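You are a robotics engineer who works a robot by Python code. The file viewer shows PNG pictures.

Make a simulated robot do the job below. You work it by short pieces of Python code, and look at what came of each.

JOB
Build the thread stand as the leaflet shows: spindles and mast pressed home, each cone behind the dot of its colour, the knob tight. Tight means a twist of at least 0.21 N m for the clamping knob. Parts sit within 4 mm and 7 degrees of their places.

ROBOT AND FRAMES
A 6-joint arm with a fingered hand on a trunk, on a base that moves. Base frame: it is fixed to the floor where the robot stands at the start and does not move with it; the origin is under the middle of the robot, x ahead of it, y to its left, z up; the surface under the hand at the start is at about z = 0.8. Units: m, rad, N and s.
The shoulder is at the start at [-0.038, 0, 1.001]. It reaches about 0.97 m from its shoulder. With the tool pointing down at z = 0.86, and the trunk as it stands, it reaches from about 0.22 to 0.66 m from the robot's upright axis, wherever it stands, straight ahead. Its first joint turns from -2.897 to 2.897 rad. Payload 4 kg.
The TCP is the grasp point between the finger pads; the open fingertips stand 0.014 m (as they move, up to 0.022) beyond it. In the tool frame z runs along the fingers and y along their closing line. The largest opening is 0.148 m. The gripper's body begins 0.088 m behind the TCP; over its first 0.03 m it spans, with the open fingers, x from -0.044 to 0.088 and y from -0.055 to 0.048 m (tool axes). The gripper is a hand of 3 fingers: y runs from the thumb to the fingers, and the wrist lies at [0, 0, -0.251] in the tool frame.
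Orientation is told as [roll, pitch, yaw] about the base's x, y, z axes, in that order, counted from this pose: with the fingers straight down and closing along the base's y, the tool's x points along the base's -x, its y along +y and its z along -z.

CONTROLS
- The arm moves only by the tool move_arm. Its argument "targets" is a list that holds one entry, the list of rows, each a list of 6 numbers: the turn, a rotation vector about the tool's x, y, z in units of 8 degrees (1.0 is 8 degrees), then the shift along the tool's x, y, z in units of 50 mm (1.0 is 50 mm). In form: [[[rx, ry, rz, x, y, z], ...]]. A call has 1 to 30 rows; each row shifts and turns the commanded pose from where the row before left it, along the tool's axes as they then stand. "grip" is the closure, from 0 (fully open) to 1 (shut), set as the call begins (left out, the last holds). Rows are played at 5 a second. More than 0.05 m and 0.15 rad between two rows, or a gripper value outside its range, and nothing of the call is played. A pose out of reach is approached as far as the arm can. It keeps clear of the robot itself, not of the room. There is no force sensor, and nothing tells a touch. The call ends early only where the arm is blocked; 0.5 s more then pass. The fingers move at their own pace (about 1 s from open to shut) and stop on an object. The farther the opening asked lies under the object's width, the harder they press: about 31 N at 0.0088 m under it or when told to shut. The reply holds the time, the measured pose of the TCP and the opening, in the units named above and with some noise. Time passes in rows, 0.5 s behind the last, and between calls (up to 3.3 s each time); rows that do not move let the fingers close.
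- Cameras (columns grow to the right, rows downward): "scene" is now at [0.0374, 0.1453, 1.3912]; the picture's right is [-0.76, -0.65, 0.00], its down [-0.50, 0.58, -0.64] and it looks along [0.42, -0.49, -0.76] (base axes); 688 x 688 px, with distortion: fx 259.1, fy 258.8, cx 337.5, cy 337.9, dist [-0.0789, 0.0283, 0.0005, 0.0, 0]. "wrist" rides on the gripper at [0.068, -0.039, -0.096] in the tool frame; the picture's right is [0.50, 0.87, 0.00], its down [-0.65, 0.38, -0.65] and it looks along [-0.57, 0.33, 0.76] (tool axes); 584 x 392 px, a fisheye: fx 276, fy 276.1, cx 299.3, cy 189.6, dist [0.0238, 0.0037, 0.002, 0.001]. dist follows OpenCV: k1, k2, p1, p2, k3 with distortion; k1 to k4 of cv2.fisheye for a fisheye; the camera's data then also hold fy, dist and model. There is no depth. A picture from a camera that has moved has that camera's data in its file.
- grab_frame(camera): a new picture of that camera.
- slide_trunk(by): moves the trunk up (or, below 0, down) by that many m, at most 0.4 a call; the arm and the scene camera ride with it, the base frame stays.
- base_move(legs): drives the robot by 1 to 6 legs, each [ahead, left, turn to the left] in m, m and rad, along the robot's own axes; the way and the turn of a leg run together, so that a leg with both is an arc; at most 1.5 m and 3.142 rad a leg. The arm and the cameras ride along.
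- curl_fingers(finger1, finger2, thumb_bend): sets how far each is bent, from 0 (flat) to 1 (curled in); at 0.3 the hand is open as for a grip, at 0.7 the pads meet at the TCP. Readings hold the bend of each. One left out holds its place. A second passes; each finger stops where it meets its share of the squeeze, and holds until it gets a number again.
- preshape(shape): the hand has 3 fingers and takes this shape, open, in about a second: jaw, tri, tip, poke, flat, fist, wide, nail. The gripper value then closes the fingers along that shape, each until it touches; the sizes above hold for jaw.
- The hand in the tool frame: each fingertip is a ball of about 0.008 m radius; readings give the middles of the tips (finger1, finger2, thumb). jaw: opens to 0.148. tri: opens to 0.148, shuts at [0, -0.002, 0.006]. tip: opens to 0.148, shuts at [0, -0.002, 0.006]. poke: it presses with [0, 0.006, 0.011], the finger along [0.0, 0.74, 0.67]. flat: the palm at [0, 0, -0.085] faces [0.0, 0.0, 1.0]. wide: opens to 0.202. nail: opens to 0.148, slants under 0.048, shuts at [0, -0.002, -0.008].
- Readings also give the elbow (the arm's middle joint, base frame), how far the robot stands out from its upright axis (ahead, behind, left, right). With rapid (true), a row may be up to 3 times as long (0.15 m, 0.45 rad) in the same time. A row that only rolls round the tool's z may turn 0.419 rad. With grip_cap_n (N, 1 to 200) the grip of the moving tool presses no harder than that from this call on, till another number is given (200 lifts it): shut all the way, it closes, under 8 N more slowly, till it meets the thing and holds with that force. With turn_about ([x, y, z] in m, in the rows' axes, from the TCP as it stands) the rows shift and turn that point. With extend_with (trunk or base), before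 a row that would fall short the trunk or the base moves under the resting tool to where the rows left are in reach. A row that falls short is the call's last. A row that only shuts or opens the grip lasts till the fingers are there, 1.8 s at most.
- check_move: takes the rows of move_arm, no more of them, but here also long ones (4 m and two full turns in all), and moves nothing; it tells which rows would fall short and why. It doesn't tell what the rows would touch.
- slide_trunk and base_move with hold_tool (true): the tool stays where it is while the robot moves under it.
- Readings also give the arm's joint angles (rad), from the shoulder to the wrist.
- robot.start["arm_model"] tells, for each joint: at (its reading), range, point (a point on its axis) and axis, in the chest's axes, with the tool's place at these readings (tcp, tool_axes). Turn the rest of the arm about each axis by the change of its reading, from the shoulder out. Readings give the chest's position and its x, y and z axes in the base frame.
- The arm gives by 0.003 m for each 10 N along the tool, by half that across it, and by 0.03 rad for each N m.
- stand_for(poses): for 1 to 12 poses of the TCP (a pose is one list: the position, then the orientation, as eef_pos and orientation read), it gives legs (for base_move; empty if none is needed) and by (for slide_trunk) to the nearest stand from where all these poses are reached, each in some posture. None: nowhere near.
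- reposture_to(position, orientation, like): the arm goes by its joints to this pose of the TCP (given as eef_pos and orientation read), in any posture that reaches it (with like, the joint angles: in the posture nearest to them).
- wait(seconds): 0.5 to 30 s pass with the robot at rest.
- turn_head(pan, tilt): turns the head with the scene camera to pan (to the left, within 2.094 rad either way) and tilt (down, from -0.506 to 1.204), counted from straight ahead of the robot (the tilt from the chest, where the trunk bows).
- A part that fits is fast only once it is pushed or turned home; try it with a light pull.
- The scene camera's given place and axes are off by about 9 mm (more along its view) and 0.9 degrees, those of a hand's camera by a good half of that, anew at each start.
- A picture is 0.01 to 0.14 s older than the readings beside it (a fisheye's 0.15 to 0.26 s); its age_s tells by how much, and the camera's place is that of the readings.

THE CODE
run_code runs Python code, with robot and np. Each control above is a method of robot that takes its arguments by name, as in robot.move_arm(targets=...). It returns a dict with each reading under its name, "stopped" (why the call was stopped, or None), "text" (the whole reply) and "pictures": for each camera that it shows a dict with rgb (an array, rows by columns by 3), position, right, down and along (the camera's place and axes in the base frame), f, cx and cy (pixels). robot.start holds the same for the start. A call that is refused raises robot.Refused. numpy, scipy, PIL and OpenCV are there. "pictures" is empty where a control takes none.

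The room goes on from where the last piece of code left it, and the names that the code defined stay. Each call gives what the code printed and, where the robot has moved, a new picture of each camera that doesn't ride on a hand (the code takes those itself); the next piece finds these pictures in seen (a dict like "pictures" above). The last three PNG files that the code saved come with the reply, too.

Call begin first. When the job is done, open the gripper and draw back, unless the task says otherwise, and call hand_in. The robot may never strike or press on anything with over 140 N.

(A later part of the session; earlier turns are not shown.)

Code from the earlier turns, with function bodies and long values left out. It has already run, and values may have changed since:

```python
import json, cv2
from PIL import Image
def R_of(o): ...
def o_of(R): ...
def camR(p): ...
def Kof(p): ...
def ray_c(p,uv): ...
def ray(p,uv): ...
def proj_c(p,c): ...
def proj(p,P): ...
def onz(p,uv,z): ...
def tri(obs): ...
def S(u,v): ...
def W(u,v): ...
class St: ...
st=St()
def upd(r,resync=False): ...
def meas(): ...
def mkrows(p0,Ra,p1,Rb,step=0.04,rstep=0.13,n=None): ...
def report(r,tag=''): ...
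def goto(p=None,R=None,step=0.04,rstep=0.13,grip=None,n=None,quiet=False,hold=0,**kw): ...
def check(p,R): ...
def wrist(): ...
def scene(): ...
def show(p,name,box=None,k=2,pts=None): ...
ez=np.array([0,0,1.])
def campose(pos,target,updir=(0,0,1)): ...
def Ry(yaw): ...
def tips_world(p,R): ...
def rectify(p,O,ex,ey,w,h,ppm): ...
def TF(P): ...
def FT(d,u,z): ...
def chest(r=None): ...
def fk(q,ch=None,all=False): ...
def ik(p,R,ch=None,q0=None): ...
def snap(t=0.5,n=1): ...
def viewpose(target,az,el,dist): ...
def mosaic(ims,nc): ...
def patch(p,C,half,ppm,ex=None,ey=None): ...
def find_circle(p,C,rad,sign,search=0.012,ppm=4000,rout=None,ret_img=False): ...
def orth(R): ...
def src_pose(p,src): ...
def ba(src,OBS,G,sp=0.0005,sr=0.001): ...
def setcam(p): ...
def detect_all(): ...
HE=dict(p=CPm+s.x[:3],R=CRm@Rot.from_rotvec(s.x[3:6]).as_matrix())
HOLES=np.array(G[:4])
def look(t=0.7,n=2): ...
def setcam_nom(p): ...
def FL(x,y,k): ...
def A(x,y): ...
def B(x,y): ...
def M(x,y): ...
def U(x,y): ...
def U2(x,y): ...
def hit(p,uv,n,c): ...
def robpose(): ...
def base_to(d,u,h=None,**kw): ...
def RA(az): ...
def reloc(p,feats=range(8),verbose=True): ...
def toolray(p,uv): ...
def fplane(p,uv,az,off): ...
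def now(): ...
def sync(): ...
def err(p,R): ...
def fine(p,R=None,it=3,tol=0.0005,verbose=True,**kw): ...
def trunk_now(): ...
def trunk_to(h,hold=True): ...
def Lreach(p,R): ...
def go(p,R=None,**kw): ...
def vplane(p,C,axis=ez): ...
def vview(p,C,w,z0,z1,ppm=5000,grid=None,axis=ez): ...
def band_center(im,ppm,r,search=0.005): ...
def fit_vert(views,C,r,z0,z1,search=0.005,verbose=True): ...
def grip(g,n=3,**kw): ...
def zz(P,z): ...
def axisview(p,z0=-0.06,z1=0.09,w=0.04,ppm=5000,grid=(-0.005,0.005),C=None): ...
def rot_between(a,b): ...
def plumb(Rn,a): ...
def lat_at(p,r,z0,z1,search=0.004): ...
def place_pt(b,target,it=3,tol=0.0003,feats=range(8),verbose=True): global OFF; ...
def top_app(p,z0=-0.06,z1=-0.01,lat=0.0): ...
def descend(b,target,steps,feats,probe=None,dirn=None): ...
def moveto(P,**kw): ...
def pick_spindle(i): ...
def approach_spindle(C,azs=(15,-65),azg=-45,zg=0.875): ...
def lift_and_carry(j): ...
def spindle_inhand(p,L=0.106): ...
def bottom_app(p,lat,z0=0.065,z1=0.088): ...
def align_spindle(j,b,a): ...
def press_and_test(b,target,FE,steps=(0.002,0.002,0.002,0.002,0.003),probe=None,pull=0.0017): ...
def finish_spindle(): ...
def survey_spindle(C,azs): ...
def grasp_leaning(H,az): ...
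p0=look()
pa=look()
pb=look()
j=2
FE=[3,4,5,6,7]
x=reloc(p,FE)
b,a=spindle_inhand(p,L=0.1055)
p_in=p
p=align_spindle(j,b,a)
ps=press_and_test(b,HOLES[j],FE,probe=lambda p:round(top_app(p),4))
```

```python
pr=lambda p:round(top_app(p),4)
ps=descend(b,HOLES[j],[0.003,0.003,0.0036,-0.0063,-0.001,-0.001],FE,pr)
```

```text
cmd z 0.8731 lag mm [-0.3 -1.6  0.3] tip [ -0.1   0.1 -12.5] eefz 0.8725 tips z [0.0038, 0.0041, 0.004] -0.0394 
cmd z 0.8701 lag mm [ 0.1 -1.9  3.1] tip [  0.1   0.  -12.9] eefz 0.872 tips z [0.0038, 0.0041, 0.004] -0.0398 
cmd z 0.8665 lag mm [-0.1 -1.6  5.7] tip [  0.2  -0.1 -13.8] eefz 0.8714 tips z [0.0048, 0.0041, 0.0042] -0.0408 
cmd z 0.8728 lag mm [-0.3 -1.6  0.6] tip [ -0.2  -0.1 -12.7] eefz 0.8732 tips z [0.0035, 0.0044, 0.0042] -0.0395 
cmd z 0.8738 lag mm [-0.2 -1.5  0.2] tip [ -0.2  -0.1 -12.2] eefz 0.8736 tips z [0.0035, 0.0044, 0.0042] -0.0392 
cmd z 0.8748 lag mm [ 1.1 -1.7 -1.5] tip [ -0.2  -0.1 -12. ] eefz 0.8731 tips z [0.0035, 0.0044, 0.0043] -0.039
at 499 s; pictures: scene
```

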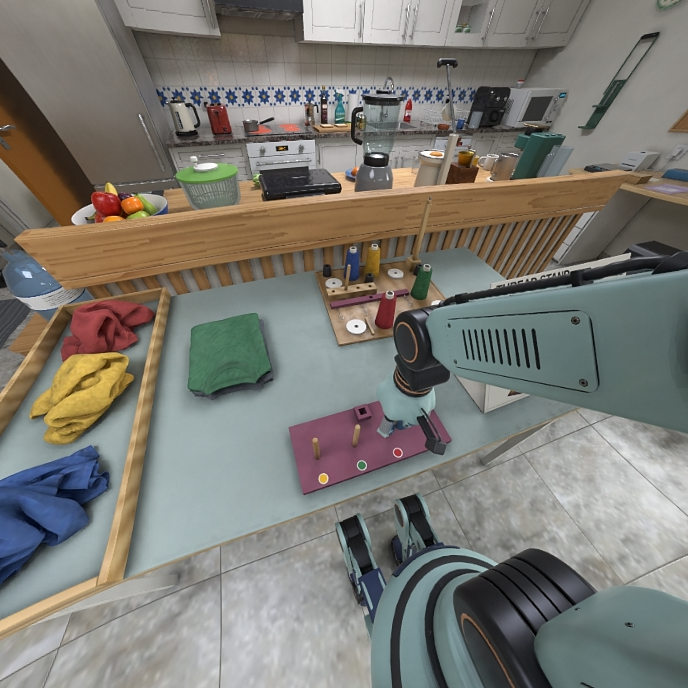

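```python
finish_spindle()
go(FT(0.40,0.03,1.0),RA(0),quiet=True)
base_to(0.115,-0.06)
go(FT(0.66,-0.08,0.97),RA(0),quiet=True)
Ct,Cm,Cb,vs=survey_spindle(FT(0.749,-0.088,0.87),(40,-10,-70))
```

```text
grip 0.8 open 0.0309 tips [ 18.6   9.9   5.  -18.9  11.4   4.9  -0.8 -22.1   6.1] stop None
base (array([ 0.1127, -0.061 ]), -0.401) stop None t 505.9 tcp [ 0.4965 -0.0042  0.9992]
grip 0.6 open 0.0598 tips [ 32.1  19.6   6.1 -32.9  18.8   4.4   0.6 -37.2   6. ] stop None
offs [ 6.8  3.  -3.2] res [ 0.25 -0.27  0.22] -> [ 0.7542 -0.0921  0.87  ]
offs [ 3.5  1.5 -2.5] res [-0.11  0.12 -0.1 ] -> [ 0.7523 -0.0899  0.87  ]
offs [-0.5 -0.7 -0.9] res [-0.18  0.2  -0.16] -> [ 0.7495 -0.0872  0.87  ]
at 516 s; pictures: scene, m.png
```

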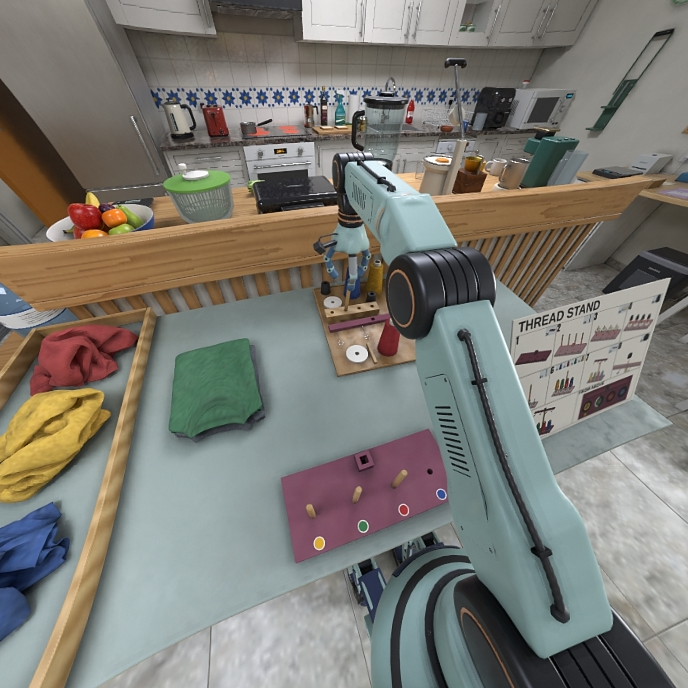

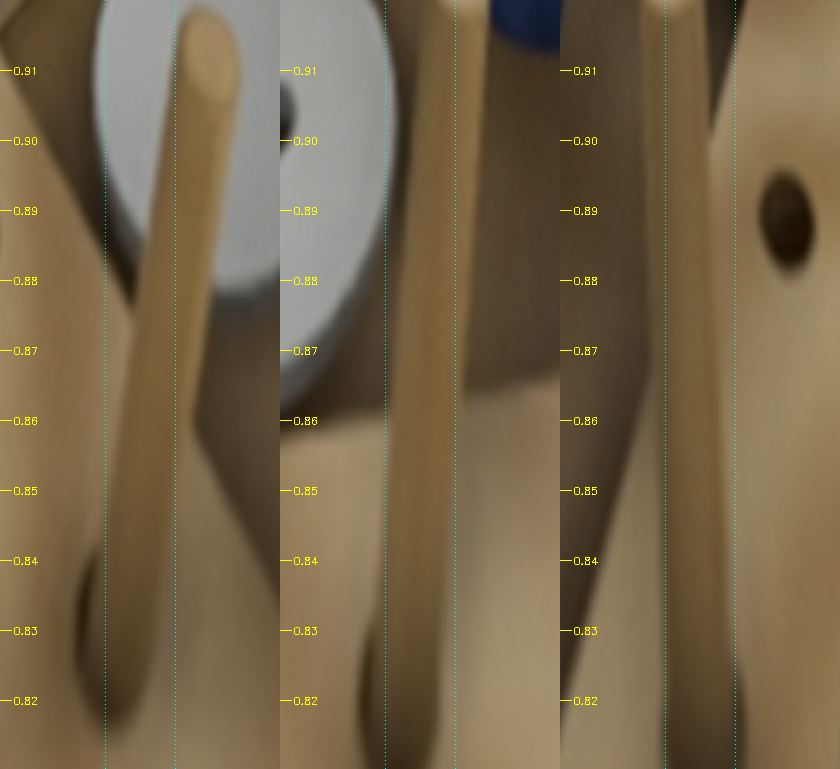

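```python
def grasp_leaning(H,az):
    go(st.p,RA(az),quiet=True); grip(0.72,n=2)
    moveto(zz(H,0.93),step=0.015); fine(zz(H,0.93),it=2)
    moveto(zz(H,0.875),step=0.012); fine(zz(H,0.875),it=2)
    ps=[look()]
    for g in (0.84,0.9):
        grip(g,n=3); ps.append(look()); la=lat_at(ps[-1],0.005,-0.03,-0.015,search=0.008); ta=top_app(ps[-1]); print('  lat',la,'top',ta)
    if abs(la)<0.002 and abs(ta+0.0375)<0.002:
        grip(0.955,n=5); ps.append(look())
    Image.fromarray(np.hstack([axisview(x,ppm=6000)[:900] for x in ps])).save('m.png')
    show(ps[-1]['rgb'][::-1,::-1],'w.png',k=1.5)
grasp_leaning(FT(0.7465,-0.0842,0.87),-46)
```

```text
grip 0.72 open 0.04 tips [ 24.2  14.3   6.2 -24.7  14.1   7.    0.2 -28.1   5.3] stop None
fine it 1 err [-0.39 -0.35  1.04] [-0.0043 -0.0021 -0.004 ]
fine it 1 err [ 0.34 -0.84  0.28] [-0.0045 -0.0019 -0.0024]
grip 0.84 open 0.0234 tips [ 18.4  10.4   6.3 -17.1   9.7   6.1   0.8 -19.9   5.9] stop None
  lat -0.0018 top -0.038599999999999995
grip 0.9 open 0.0116 tips [ 10.3   6.1   5.5 -10.1   5.7   5.3  -0.4 -13.    4.4] stop None
  lat 0.0 top -0.03899999999999999
grip 0.955 open 0.0099 tips [  9.2   4.9   3.8  -8.8   4.9   4.1   0.  -10.    4.9] stop None
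at 531 s; pictures: scene, m.png, w.png
```

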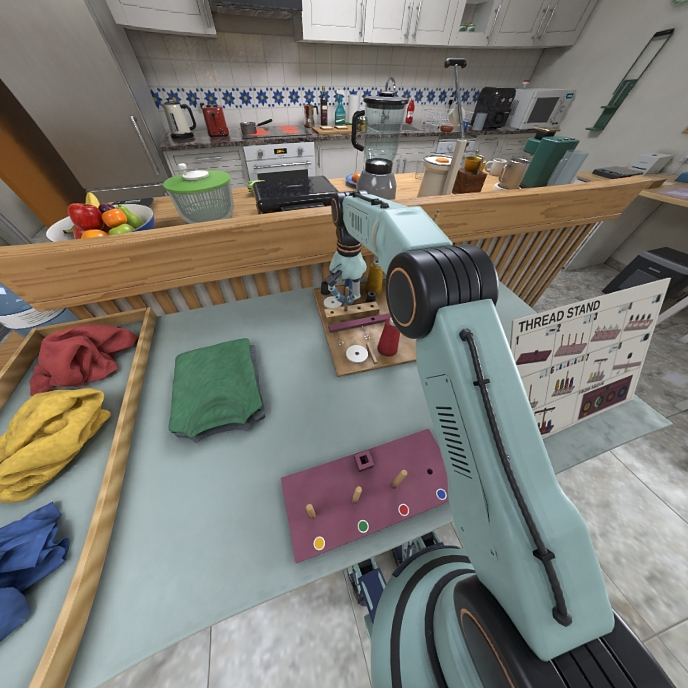

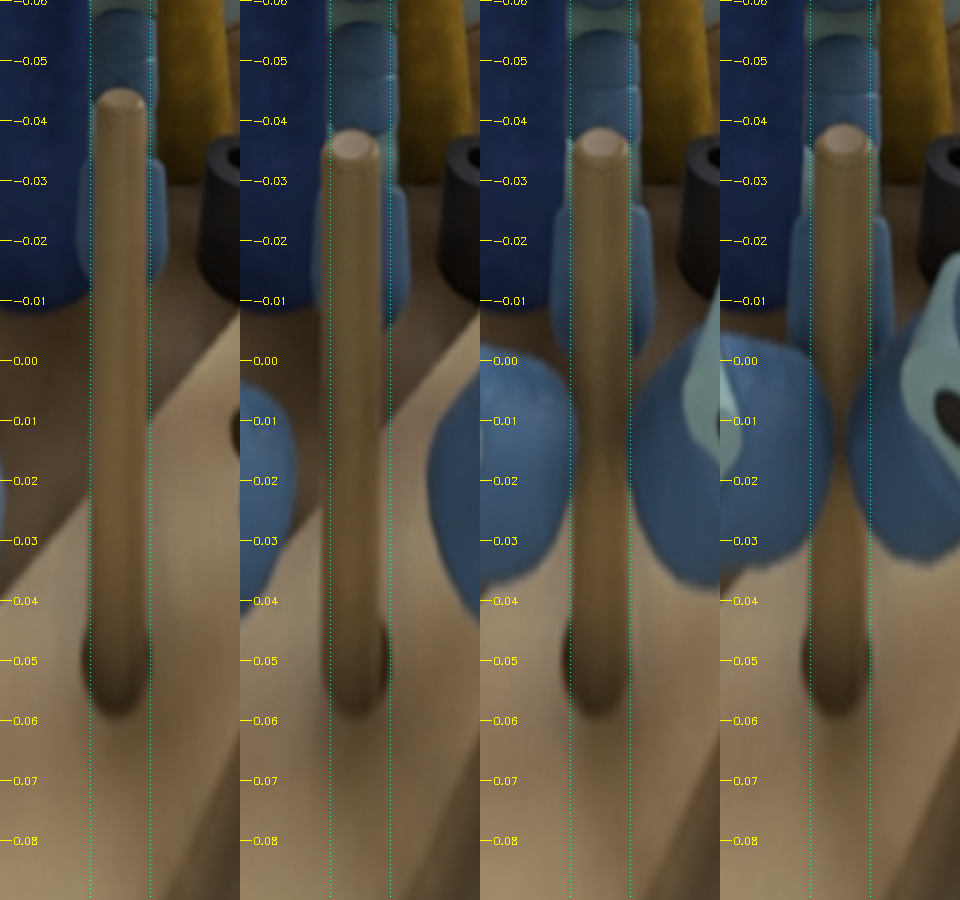

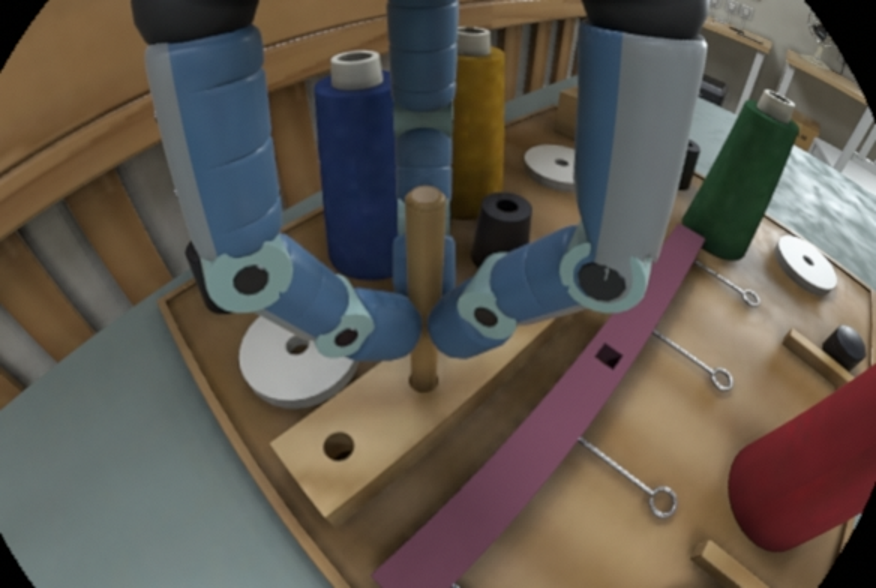

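```python
j=3; FE=[4,5,6,7]
p=lift_and_carry(j); x=reloc(p,[3]+FE); OFF=x[:3].copy()
b,a=spindle_inhand(p,L=0.1055); p_in=p
p=align_spindle(j,b,a)
ps=descend(b,HOLES[j],[0.002,0.002],FE,pr)
Image.fromarray(np.hstack([axisview(x,ppm=6000) for x in [p_in,p]+ps])).save('m.png')
```

```text
after: top -0.03949999999999999 open 0.0099
base (array([ 0.0181, -0.0302]), -0.389) stop None t 539.4 tcp [0.3842 0.0642 1.0087]
reloc [3, 4, 5, 6, 7] d,u,z mm [0.49 0.9  0.55] yaw 0.0012 px 0.04
lat top 0.2 lat bottom -0.29 tilt -0.0052 top -0.0402 bot 0.0758 zb 0.0678 tau -0.0021
 err d,u,z [-0.19 -0.39  2.01] OFF [1.14 0.22 0.6 ] True
 err d,u,z [-0.04 -0.4  -0.51] OFF [0.88 0.65 0.81] True
 err d,u,z [-0.04 -0.41  1.5 ] OFF [0.88 0.65 0.8 ] True
 err d,u,z [ 0.88 -0.69  0.4 ] OFF [0.64 0.64 0.71] True
 err d,u,z [ 0.29  0.55 -0.62] OFF [1.18 0.63 0.83] True
cmd z 0.8846 lag mm [ 0.6 -1.1 -0.7] tip [ 0.3  0.5 -0.5] eefz 0.8844 tips z [0.0038, 0.004, 0.004] -0.0402 
cmd z 0.8826 lag mm [ 1.2 -1.3  0.4] tip [ 0.3  0.5 -1.9] eefz 0.8823 tips z [0.0038, 0.004, 0.004] -0.0402
at 552 s; pictures: scene, m.png
```

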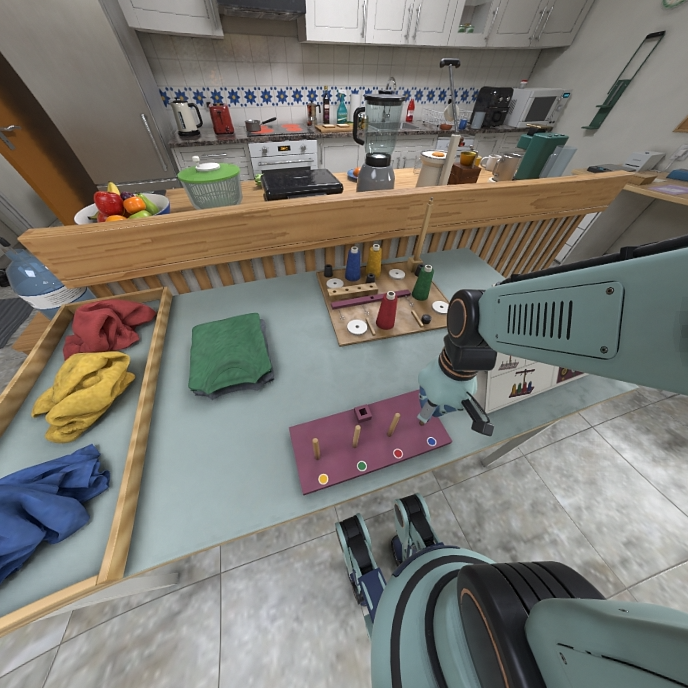

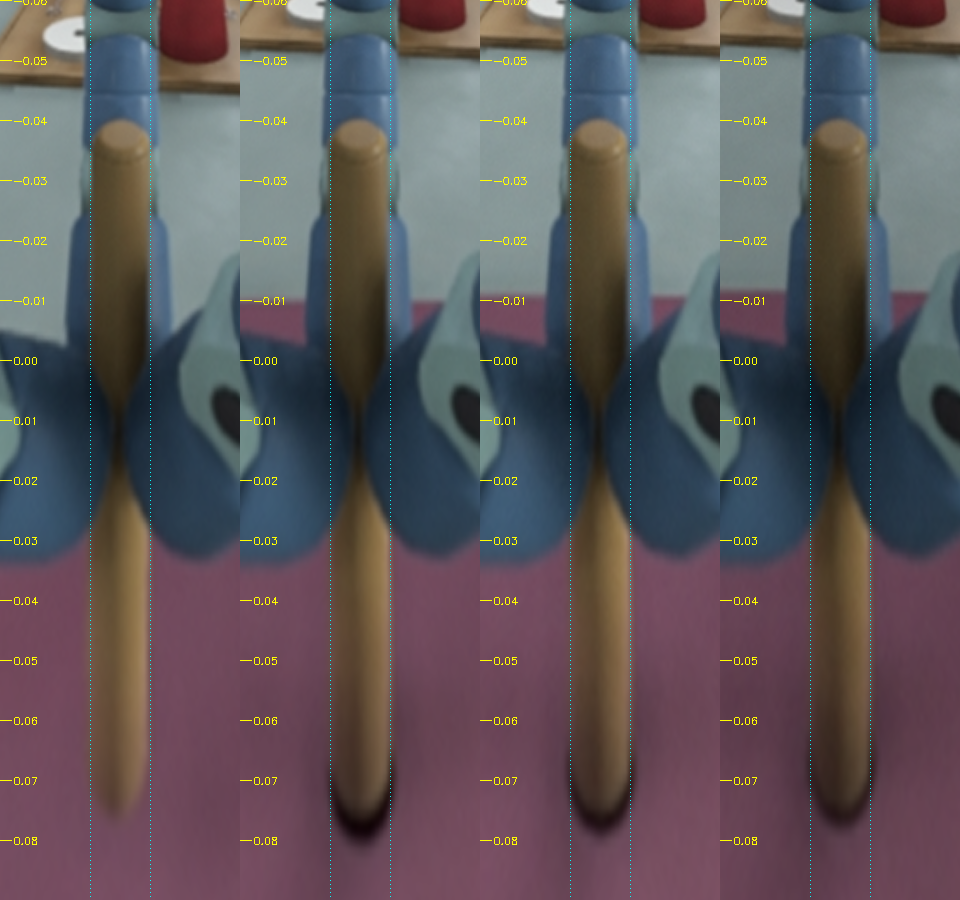

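```python
ps=descend(b,HOLES[j],[0.003,0.003,0.003,0.002,0.003,0.003,-0.0062,-0.001,-0.001],FE,pr)
```

```text
cmd z 0.8796 lag mm [ 0.9 -0.9 -0.3] tip [ 0.1  0.5 -5.5] eefz 0.8785 tips z [0.0038, 0.004, 0.004] -0.0402 
cmd z 0.8766 lag mm [-0.4 -0.9 -0.1] tip [-0.8  0.8 -8.1] eefz 0.877 tips z [0.0038, 0.004, 0.004] -0.0402 
cmd z 0.8736 lag mm [ 1.1 -1.6  0.6] tip [ -0.3   0.6 -10.4] eefz 0.8745 tips z [0.0038, 0.004, 0.004] -0.0402 
cmd z 0.8716 lag mm [-0.  -1.5  0.3] tip [ -0.4   0.2 -12.4] eefz 0.8722 tips z [0.0038, 0.004, 0.004] -0.0404 
cmd z 0.8686 lag mm [ 1.  -1.8  3.1] tip [  0.1  -0.2 -13.1] eefz 0.8725 tips z [0.0038, 0.0045, 0.004] -0.0412 
cmd z 0.8656 lag mm [-0.7 -2.6  4.6] tip [ -0.1   0.1 -14.1] eefz 0.8705 tips z [0.0039, 0.0045, 0.0037] -0.042 
cmd z 0.8718 lag mm [-0.1 -2.6 -0.4] tip [ -0.4   0.2 -13. ] eefz 0.8718 tips z [0.0039, 0.0043, 0.0046] -0.041 
cmd z 0.8728 lag mm [-0.2 -2.5 -1.4] tip [ -0.5   0.1 -12.7] eefz 0.8722 tips z [0.0042, 0.0034, 0.0046] -0.0406 
cmd z 0.8738 lag mm [ 1.1 -2.4 -2. ] tip [ -0.6  -0.1 -12.2] eefz 0.8725 tips z [0.0042, 0.0038, 0.0046] -0.0403
at 562 s; pictures: scene
```

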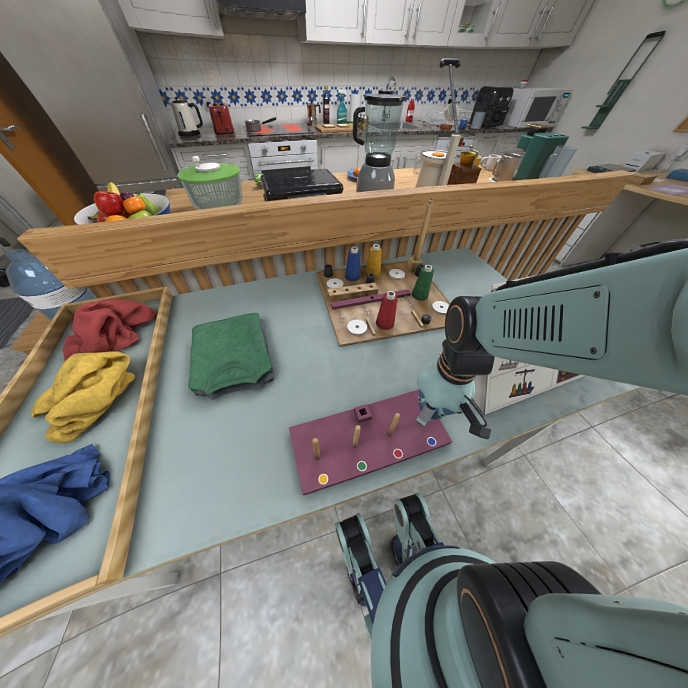

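```python
finish_spindle()
grip(0.45,n=1)
go(FT(0.20,0.02,0.99),RA(0),quiet=True); p1=look(); x1=reloc(p1,FE)
Image.fromarray(np.hstack([vview(p1,HOLES[k]+x1[:3],0.03,0.80,0.92,5000,[-0.005,0.005]) for k in range(4)])).save('m.png')
go(FT(0.45,-0.02,1.0),RA(-30),quiet=True)
DV=[]
for d_,u_,z_,az in [(0.58,-0.05,0.95,10),(0.59,-0.05,0.93,-30),(0.60,-0.04,0.93,-100)]:
    go(FT(d_,u_,z_),RA(az),quiet=True); DV.append(look())
def topview(p,C,half,ppm=4000,z=None):
    C=C if z is None else zz(C,z)
    im=patch(p,C,half,ppm)[0].astype(np.uint8).copy(); d0,u0,_=TF(C)
    for d_ in np.arange(np.ceil((d0-half)*50)/50,d0+half,0.02):
        r_=int(round((d0+half-d_)*ppm)); cv2.line(im,(0,r_),(10,r_),(255,255,0)); cv2.putText(im,f'{d_:.2f}',(11,r_+4),0,0.35,(255,255,0),1)
    for u_ in np.arange(np.ceil((u0-half)*50)/50,u0+half,0.02):
        c_=int(round((u0+half-u_)*ppm)); cv2.line(im,(c_,0),(c_,10),(255,255,0)); cv2.putText(im,f'{u_:.2f}',(c_-16,20),0,0.35,(255,255,0),1)
    return im
def locate_circle(views,C,rad,sign,search=0.01):
    ob=[]
    for p in views:
        o=find_circle(p,C,rad,sign,search=search); print('  ',TF(o['P']),round(o['r'],4),round(o['score']),round(o['rms']*1000,2))
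        if o['rms']<0.0004: ob.append((p,o['uv']))
    X,e=tri(ob); print(' ->',TF(X),e); return X
Dn=locate_circle(DV,FT(0.589,-0.064,0.812),0.0055,-1)
Image.fromarray(np.hstack([topview(p,Dn,0.07) for p in DV])).save('t.png')
```

```text
grip 0.8 open 0.0298 tips [ 17.8  10.9   5.5 -19.2  10.9   5.4  -0.1 -22.3   5.8] stop None
grip 0.45 open 0.08 tips [ 42.1  23.7   6.4 -42.2  24.6   6.9  -0.1 -47.7   6. ] stop None
reloc [4, 5, 6, 7] d,u,z mm [ 1.25 -0.16 -0.34] yaw 0.0004 px 0.02
   [ 0.5904 -0.0641  0.812 ] 0.0054 112 0.04
   [ 0.5911 -0.0655  0.812 ] 0.0055 109 0.08
   [ 0.5898 -0.0649  0.812 ] 0.0054 95 0.08
 -> [ 0.59   -0.0644  0.8138] [array([-0.3,  0.3]), array([ 0.4, -0.8]), array([0.1, 0.4])]
at 580 s; pictures: scene, m.png, t.png
```

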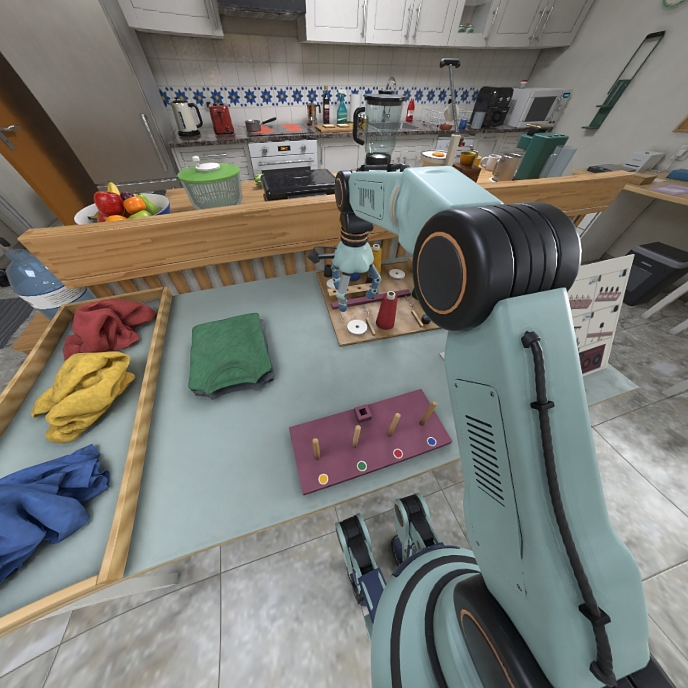

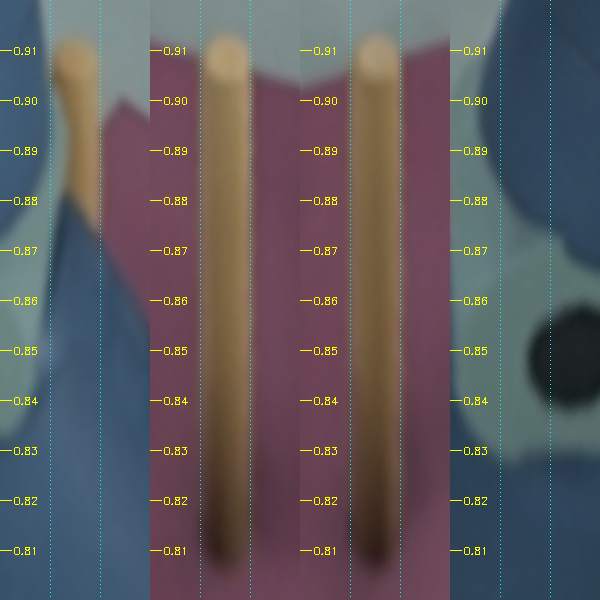

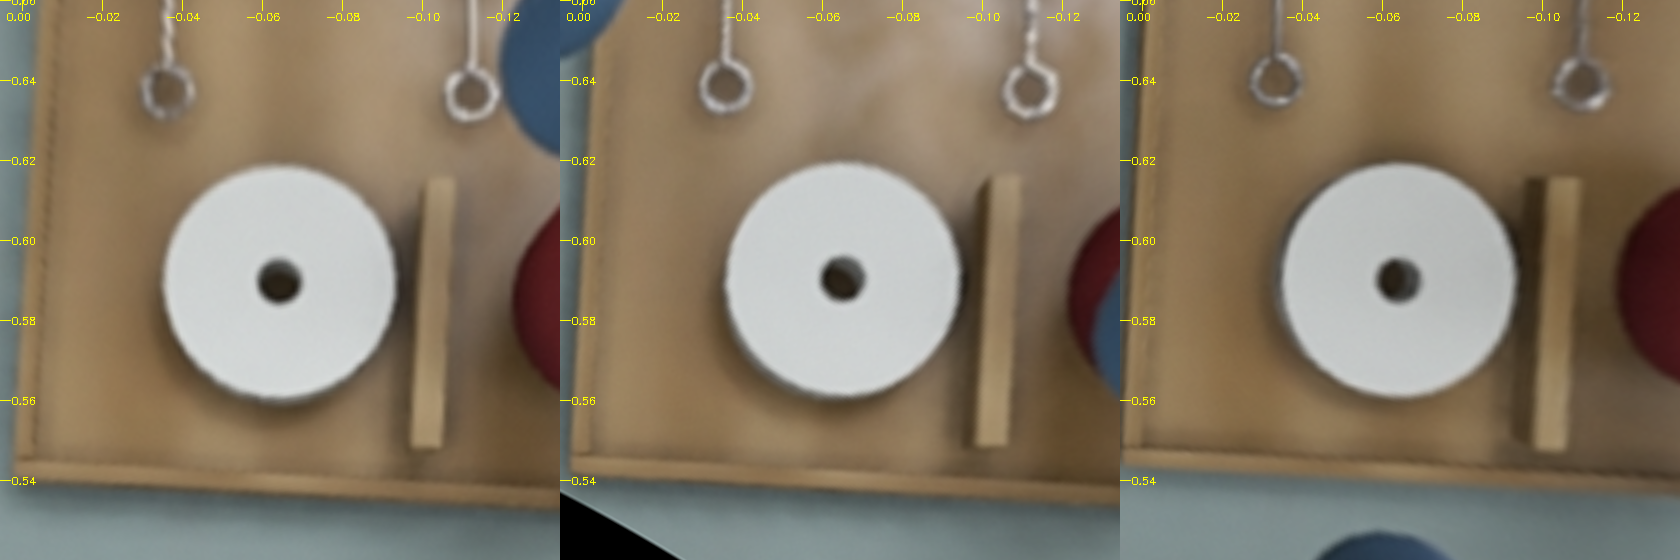

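```python
def held_disc(p,zt=0.0065):
    """centre of the held disc's hole in the tool frame, on the plane tool z=zt"""
    t,R=p['fp'],p['fR']; q=dict(p)
    # express the camera in a frame where the tool's -z is up
    Fm=np.diag([1.,-1,-1]); q['position']=Fm@HE['p']; Rc=Fm@HE['R']; q['right'],q['down'],q['along']=Rc.T
    C=np.array([0,0,-zt]); h=find_circle(q,C,0.0055,-1,search=0.006); o=find_circle(q,C,0.029,1,search=0.006)
    return Fm@h['P'],h,Fm@o['P'],o,q
def pick_disc(C,az,ztop,g0=0.53,g1=0.635):
    go(st.p,RA(az),quiet=True); grip(g0,n=2)
    moveto(zz(C,ztop+0.045),step=0.025); fine(zz(C,ztop+0.045),it=1)
    moveto(zz(C,ztop+0.016),step=0.01); fine(zz(C,ztop+0.016),it=1)
    p0=look()
    moveto(zz(C,ztop+0.006),step=0.004); p1=look(); print('down err',np.round(TF(now()[0]-zz(C,ztop+0.006))*1000,1),st.r['fingertips'])
    grip(g1,n=5); p2=look()
    go(st.p+ez*0.008,step=0.004,quiet=True); go(st.p+ez*0.022,step=0.008,quiet=True); p3=look(); print(st.r['opening'],st.r['fingertips'])
    for p in (p1,p2,p3):
        c,h,c2,o,q=held_disc(p); print('hole',c*1000,round(h['r'],4),'rim',c2*1000,round(o['r'],4),round(o['rms']*1000,2))
    Image.fromarray(mosaic([cv2.resize(p['rgb'][::-1,::-1][70:330,120:450],None,fx=2.2,fy=2.2,interpolation=cv2.INTER_CUBIC) for p in (p0,p1,p2,p3)],2)).save('m.png')
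pick_disc(FT(0.5903,-0.0646,0.813),-33,0.813)
```

```text
grip 0.53 open 0.0692 tips [ 36.7  21.7   6.3 -37.1  20.5   6.4  -0.6 -43.2   5.8] stop None
fine it 0 err [ 0.82 -0.3  -0.22] [-0.0011  0.0006 -0.0018]
fine it 0 err [ 0.3  -0.12  1.03] [-0.0012  0.0007 -0.0016]
down err [-0.3  0.2  1.5] [[0.0368, 0.0214, 0.0064], [-0.0373, 0.021, 0.0058], [-0.0006, -0.0432, 0.0058]]
grip 0.635 open 0.0556 tips [ 29.9  16.9   5.3 -29.6  16.7   4.7   0.  -34.6   4.8] stop None
0.0539 [[0.0299, 0.0169, 0.0053], [-0.0306, 0.0187, 0.0061], [0.0, -0.035, 0.0058]]
hole [ 0.6114 -0.155   6.5   ] 0.0056 rim [ 0.6149 -0.1752  6.5   ] 0.0288 0.08
hole [-0.0146 -0.4516  6.5   ] 0.0057 rim [-0.0238 -0.5069  6.5   ] 0.029 0.46
hole [ 4.6087 -3.3539  6.5   ] 0.0053 rim [ 8.7725 -5.8087  6.5   ] 0.0292 0.83
at 594 s; pictures: scene, m.png
```

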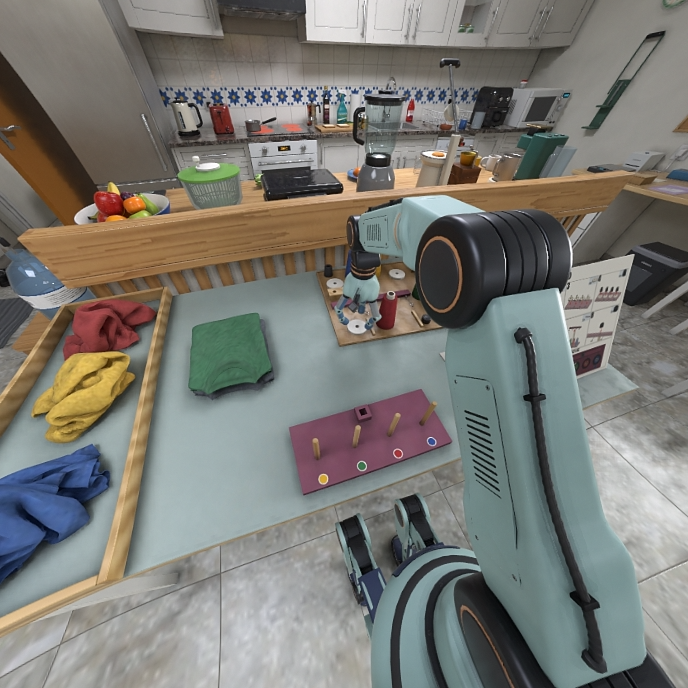

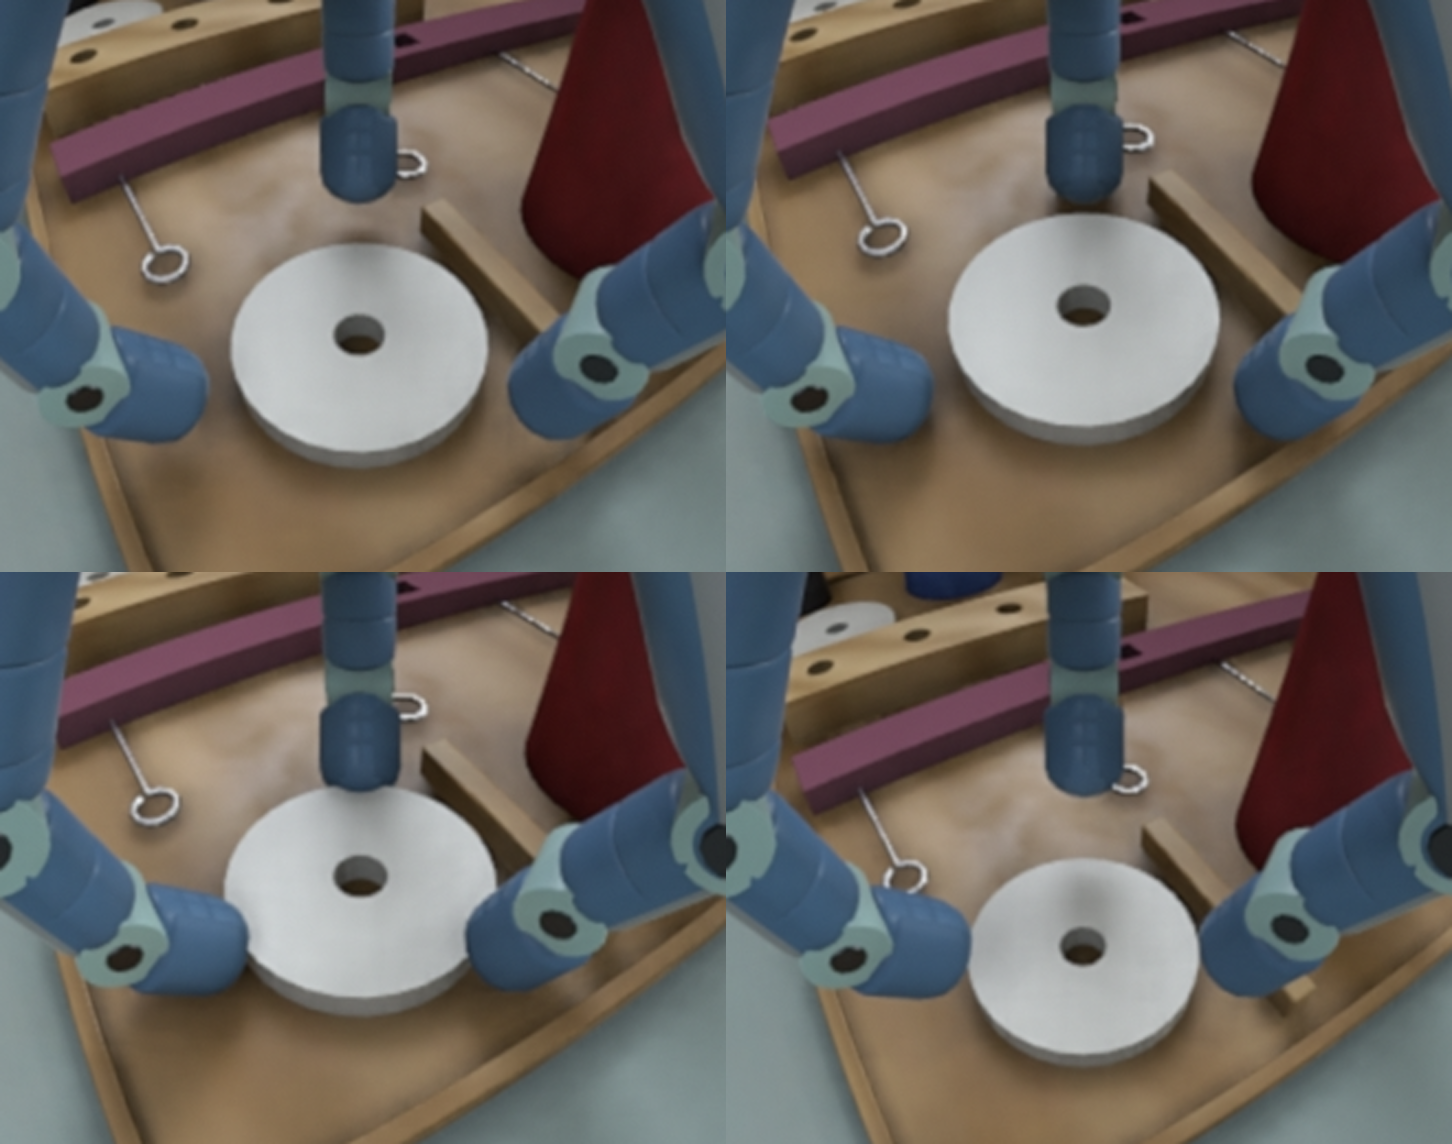

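```python
grip(0.53,n=2)
C=FT(0.5903,-0.0646,0.813)
moveto(zz(C,0.823),step=0.008)
for k in range(8):
    goto(st.p-ez*0.001,quiet=True); p=look(0.5,1)
    o=find_circle(p,C,0.029,1,search=0.004)
    print('cmd',round(st.p[2],4),'fk',round(p['fp'][2],4),'eef',p['tp'][2],'disc',TF(o['P'])[:2],round(o['r'],4),[t[2] for t in st.r['fingertips']])
    if p['fp'][2]-st.p[2]>0.0028: break
show(p['rgb'][::-1,::-1],'w.png',(120,70,450,330),4)
```

```text
grip 0.53 open 0.0694 tips [ 36.9  20.7   6.2 -36.6  20.3   6.2   0.1 -43.1   5.9] stop None
cmd 0.8236 fk 0.8225 eef 0.8228 disc [ 0.5908 -0.0653] 0.029 [0.0062, 0.0062, 0.0059]
cmd 0.8226 fk 0.8213 eef 0.8213 disc [ 0.5917 -0.0655] 0.0291 [0.0062, 0.0062, 0.0059]
cmd 0.8216 fk 0.8204 eef 0.8208 disc [ 0.5906 -0.0647] 0.0289 [0.0062, 0.0062, 0.0059]
cmd 0.8206 fk 0.8205 eef 0.8223 disc [ 0.5913 -0.0653] 0.029 [0.0061, 0.0062, 0.0059]
cmd 0.8196 fk 0.82 eef 0.8219 disc [ 0.5909 -0.0647] 0.0289 [0.0059, 0.0062, 0.0059]
cmd 0.8186 fk 0.8213 eef 0.8219 disc [ 0.5926 -0.0654] 0.0293 [0.0059, 0.0062, 0.0059]
cmd 0.8176 fk 0.8207 eef 0.8219 disc [ 0.5915 -0.065 ] 0.0291 [0.0063, 0.0062, 0.0059]
at 603 s; pictures: scene, w.png
```

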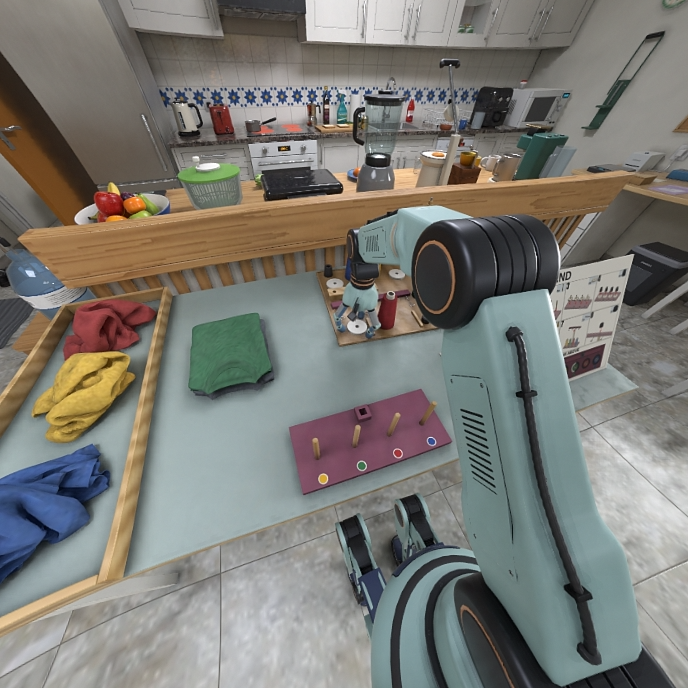

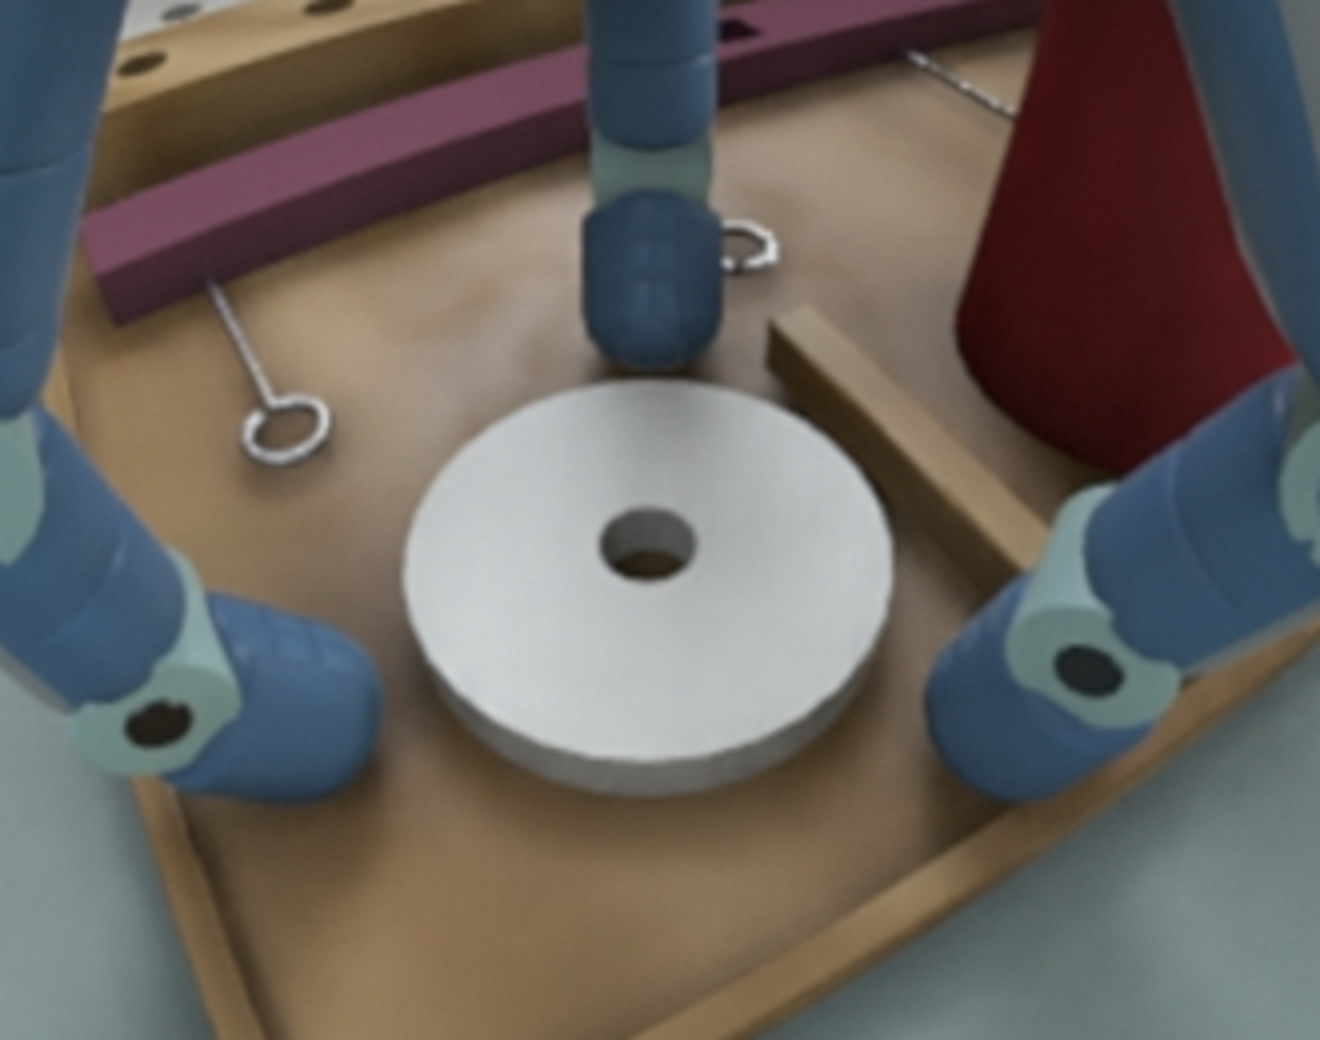

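```python
def crop(p,k=2.2): return cv2.resize(p['rgb'][::-1,::-1][70:330,120:450],None,fx=k,fy=k,interpolation=cv2.INTER_CUBIC)
goto(st.p+ez*0.0005,quiet=True)
grip(0.68,n=6); p1=look(); print(p1['fp'][2])
go(st.p+ez*0.005,step=0.002,quiet=True); p2=look(); print(p2['fp'][2],st.r['opening'],st.r['fingertips'])
go(st.p+ez*0.012,step=0.003,quiet=True); p3=look(); print(p3['fp'][2],st.r['opening'],st.r['fingertips'])
Image.fromarray(mosaic([crop(p) for p in (p,p1,p2,p3)],2)).save('m.png')
```

```text
grip 0.68 open 0.0504 tips [ 37.7  22.4   8.2 -25.   14.5   3.5  -0.1 -31.6   6.4] stop None
0.8281979275115121
0.8291079562141808 0.0488 [[0.0283, 0.0157, 0.0063], [-0.0327, 0.0191, 0.0071], [-0.0001, -0.0316, 0.0064]]
0.8342566459223769 0.0464 [[0.0283, 0.0157, 0.0063], [-0.0273, 0.0155, 0.0065], [-0.0001, -0.0316, 0.0064]]
at 610 s; pictures: scene, m.png
```

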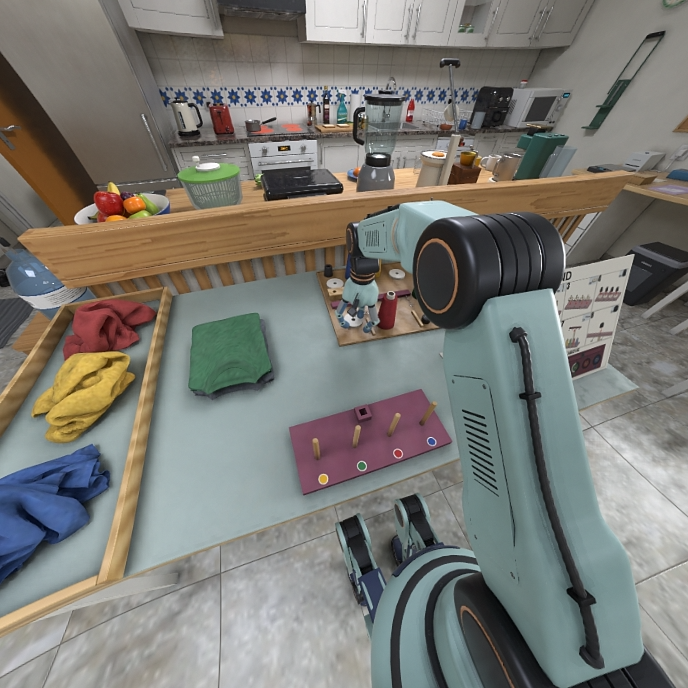

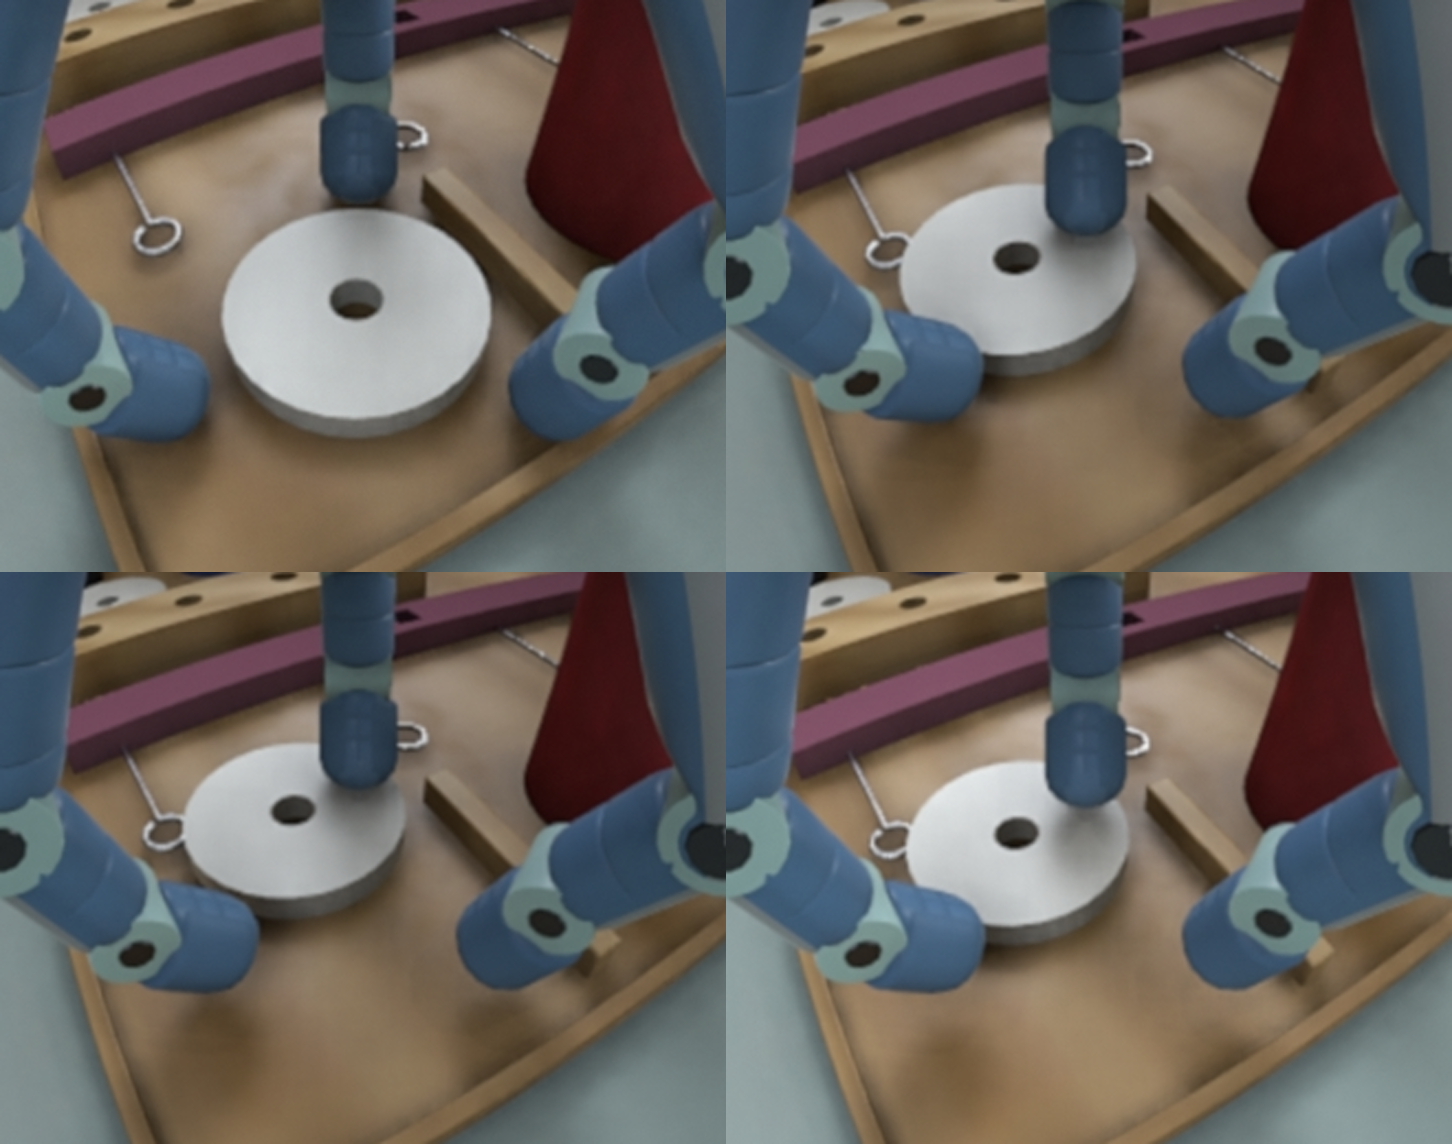

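```python
go(st.p+ez*0.06,step=0.02,quiet=True)
go(FT(0.44,0.02,0.90),RA(0),quiet=True)
def touch(z0,zmin,lagmax=0.002,step=0.001):
    moveto(zz(now()[0],z0),step=0.015); l0=now()[0][2]-st.p[2]; zs=[]
    while st.p[2]+l0>zmin:
        goto(st.p-ez*step,quiet=True); z=now()[0][2]; zs.append(z)
        if z-st.p[2]-l0>lagmax: break
    return zs
for sh,g,z0 in [('jaw',0.53,0.819),('jaw',0.62,0.819),('nail',0.53,0.818),('nail',0.62,0.812),('nail',0.7,0.808)]:
    if st.r['shape']!=sh: upd(robot.preshape(shape=sh))
    grip(g,n=4); upd(robot.wait(seconds=0.5)); t0=np.array(st.r['fingertips'])
    zs=touch(z0,0.79); print(sh,g,'free tips r',np.round(np.hypot(t0[:,0],t0[:,1])*1000,1),'z',t0[:,2]*1000,'contact z',np.round(zs[-3:],4),'tips z',np.array(st.r['fingertips'])[:,2]*1000)
    if sh=='nail' and g==0.62: pn=look()
    go(st.p+ez*0.03,quiet=True)
pn2=look()
Image.fromarray(np.hstack([crop(pn),crop(pn2)])).save('m.png')
```

```text
grip 0.53 open 0.0688 tips [ 36.7  20.9   5.6 -36.4  20.7   6.4   0.3 -42.8   6.3] stop None
jaw 0.53 free tips r [42.2 41.9 42.8] z [5.6 6.4 6.3] contact z [0.8155 0.8141 0.8142] tips z [5.6 6.4 6.3]
grip 0.62 open 0.055 tips [ 31.4  18.5   5.5 -31.4  17.6   6.    0.3 -36.8   5.7] stop None
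jaw 0.62 free tips r [36.4 36.  36.8] z [5.5 6.  5.7] contact z [0.815  0.8149 0.8143] tips z [6.  6.  5.7]
grip 0.53 open 0.0696 tips [ 38.1  21.    4.8 -37.1  21.3   4.9  -0.3 -42.4   3.6] stop None
nail 0.53 free tips r [43.5 42.8 42.4] z [4.8 4.9 3.6] contact z [0.8132 0.8135 0.8135] tips z [3.8 4.3 3.6]
grip 0.62 open 0.0554 tips [ 30.8  17.9  -3.1 -31.3  17.8  -2.9  -0.4 -35.1  -2.7] stop None
nail 0.62 free tips r [35.6 36.  35.1] z [-3.1 -2.9 -2.7] contact z [0.8059 0.8051 0.8051] tips z [-4.  -2.9 -4.2]
grip 0.7 open 0.0421 tips [ 26.   14.8  -8.3 -26.   15.4  -7.9   0.1 -29.6  -8.3] stop None
nail 0.7 free tips r [29.9 30.2 29.6] z [-8.3 -7.9 -8.3] contact z [0.8    0.7992 0.7992] tips z [-9.3 -9.2 -8.3]
at 653 s; pictures: scene, m.png
```

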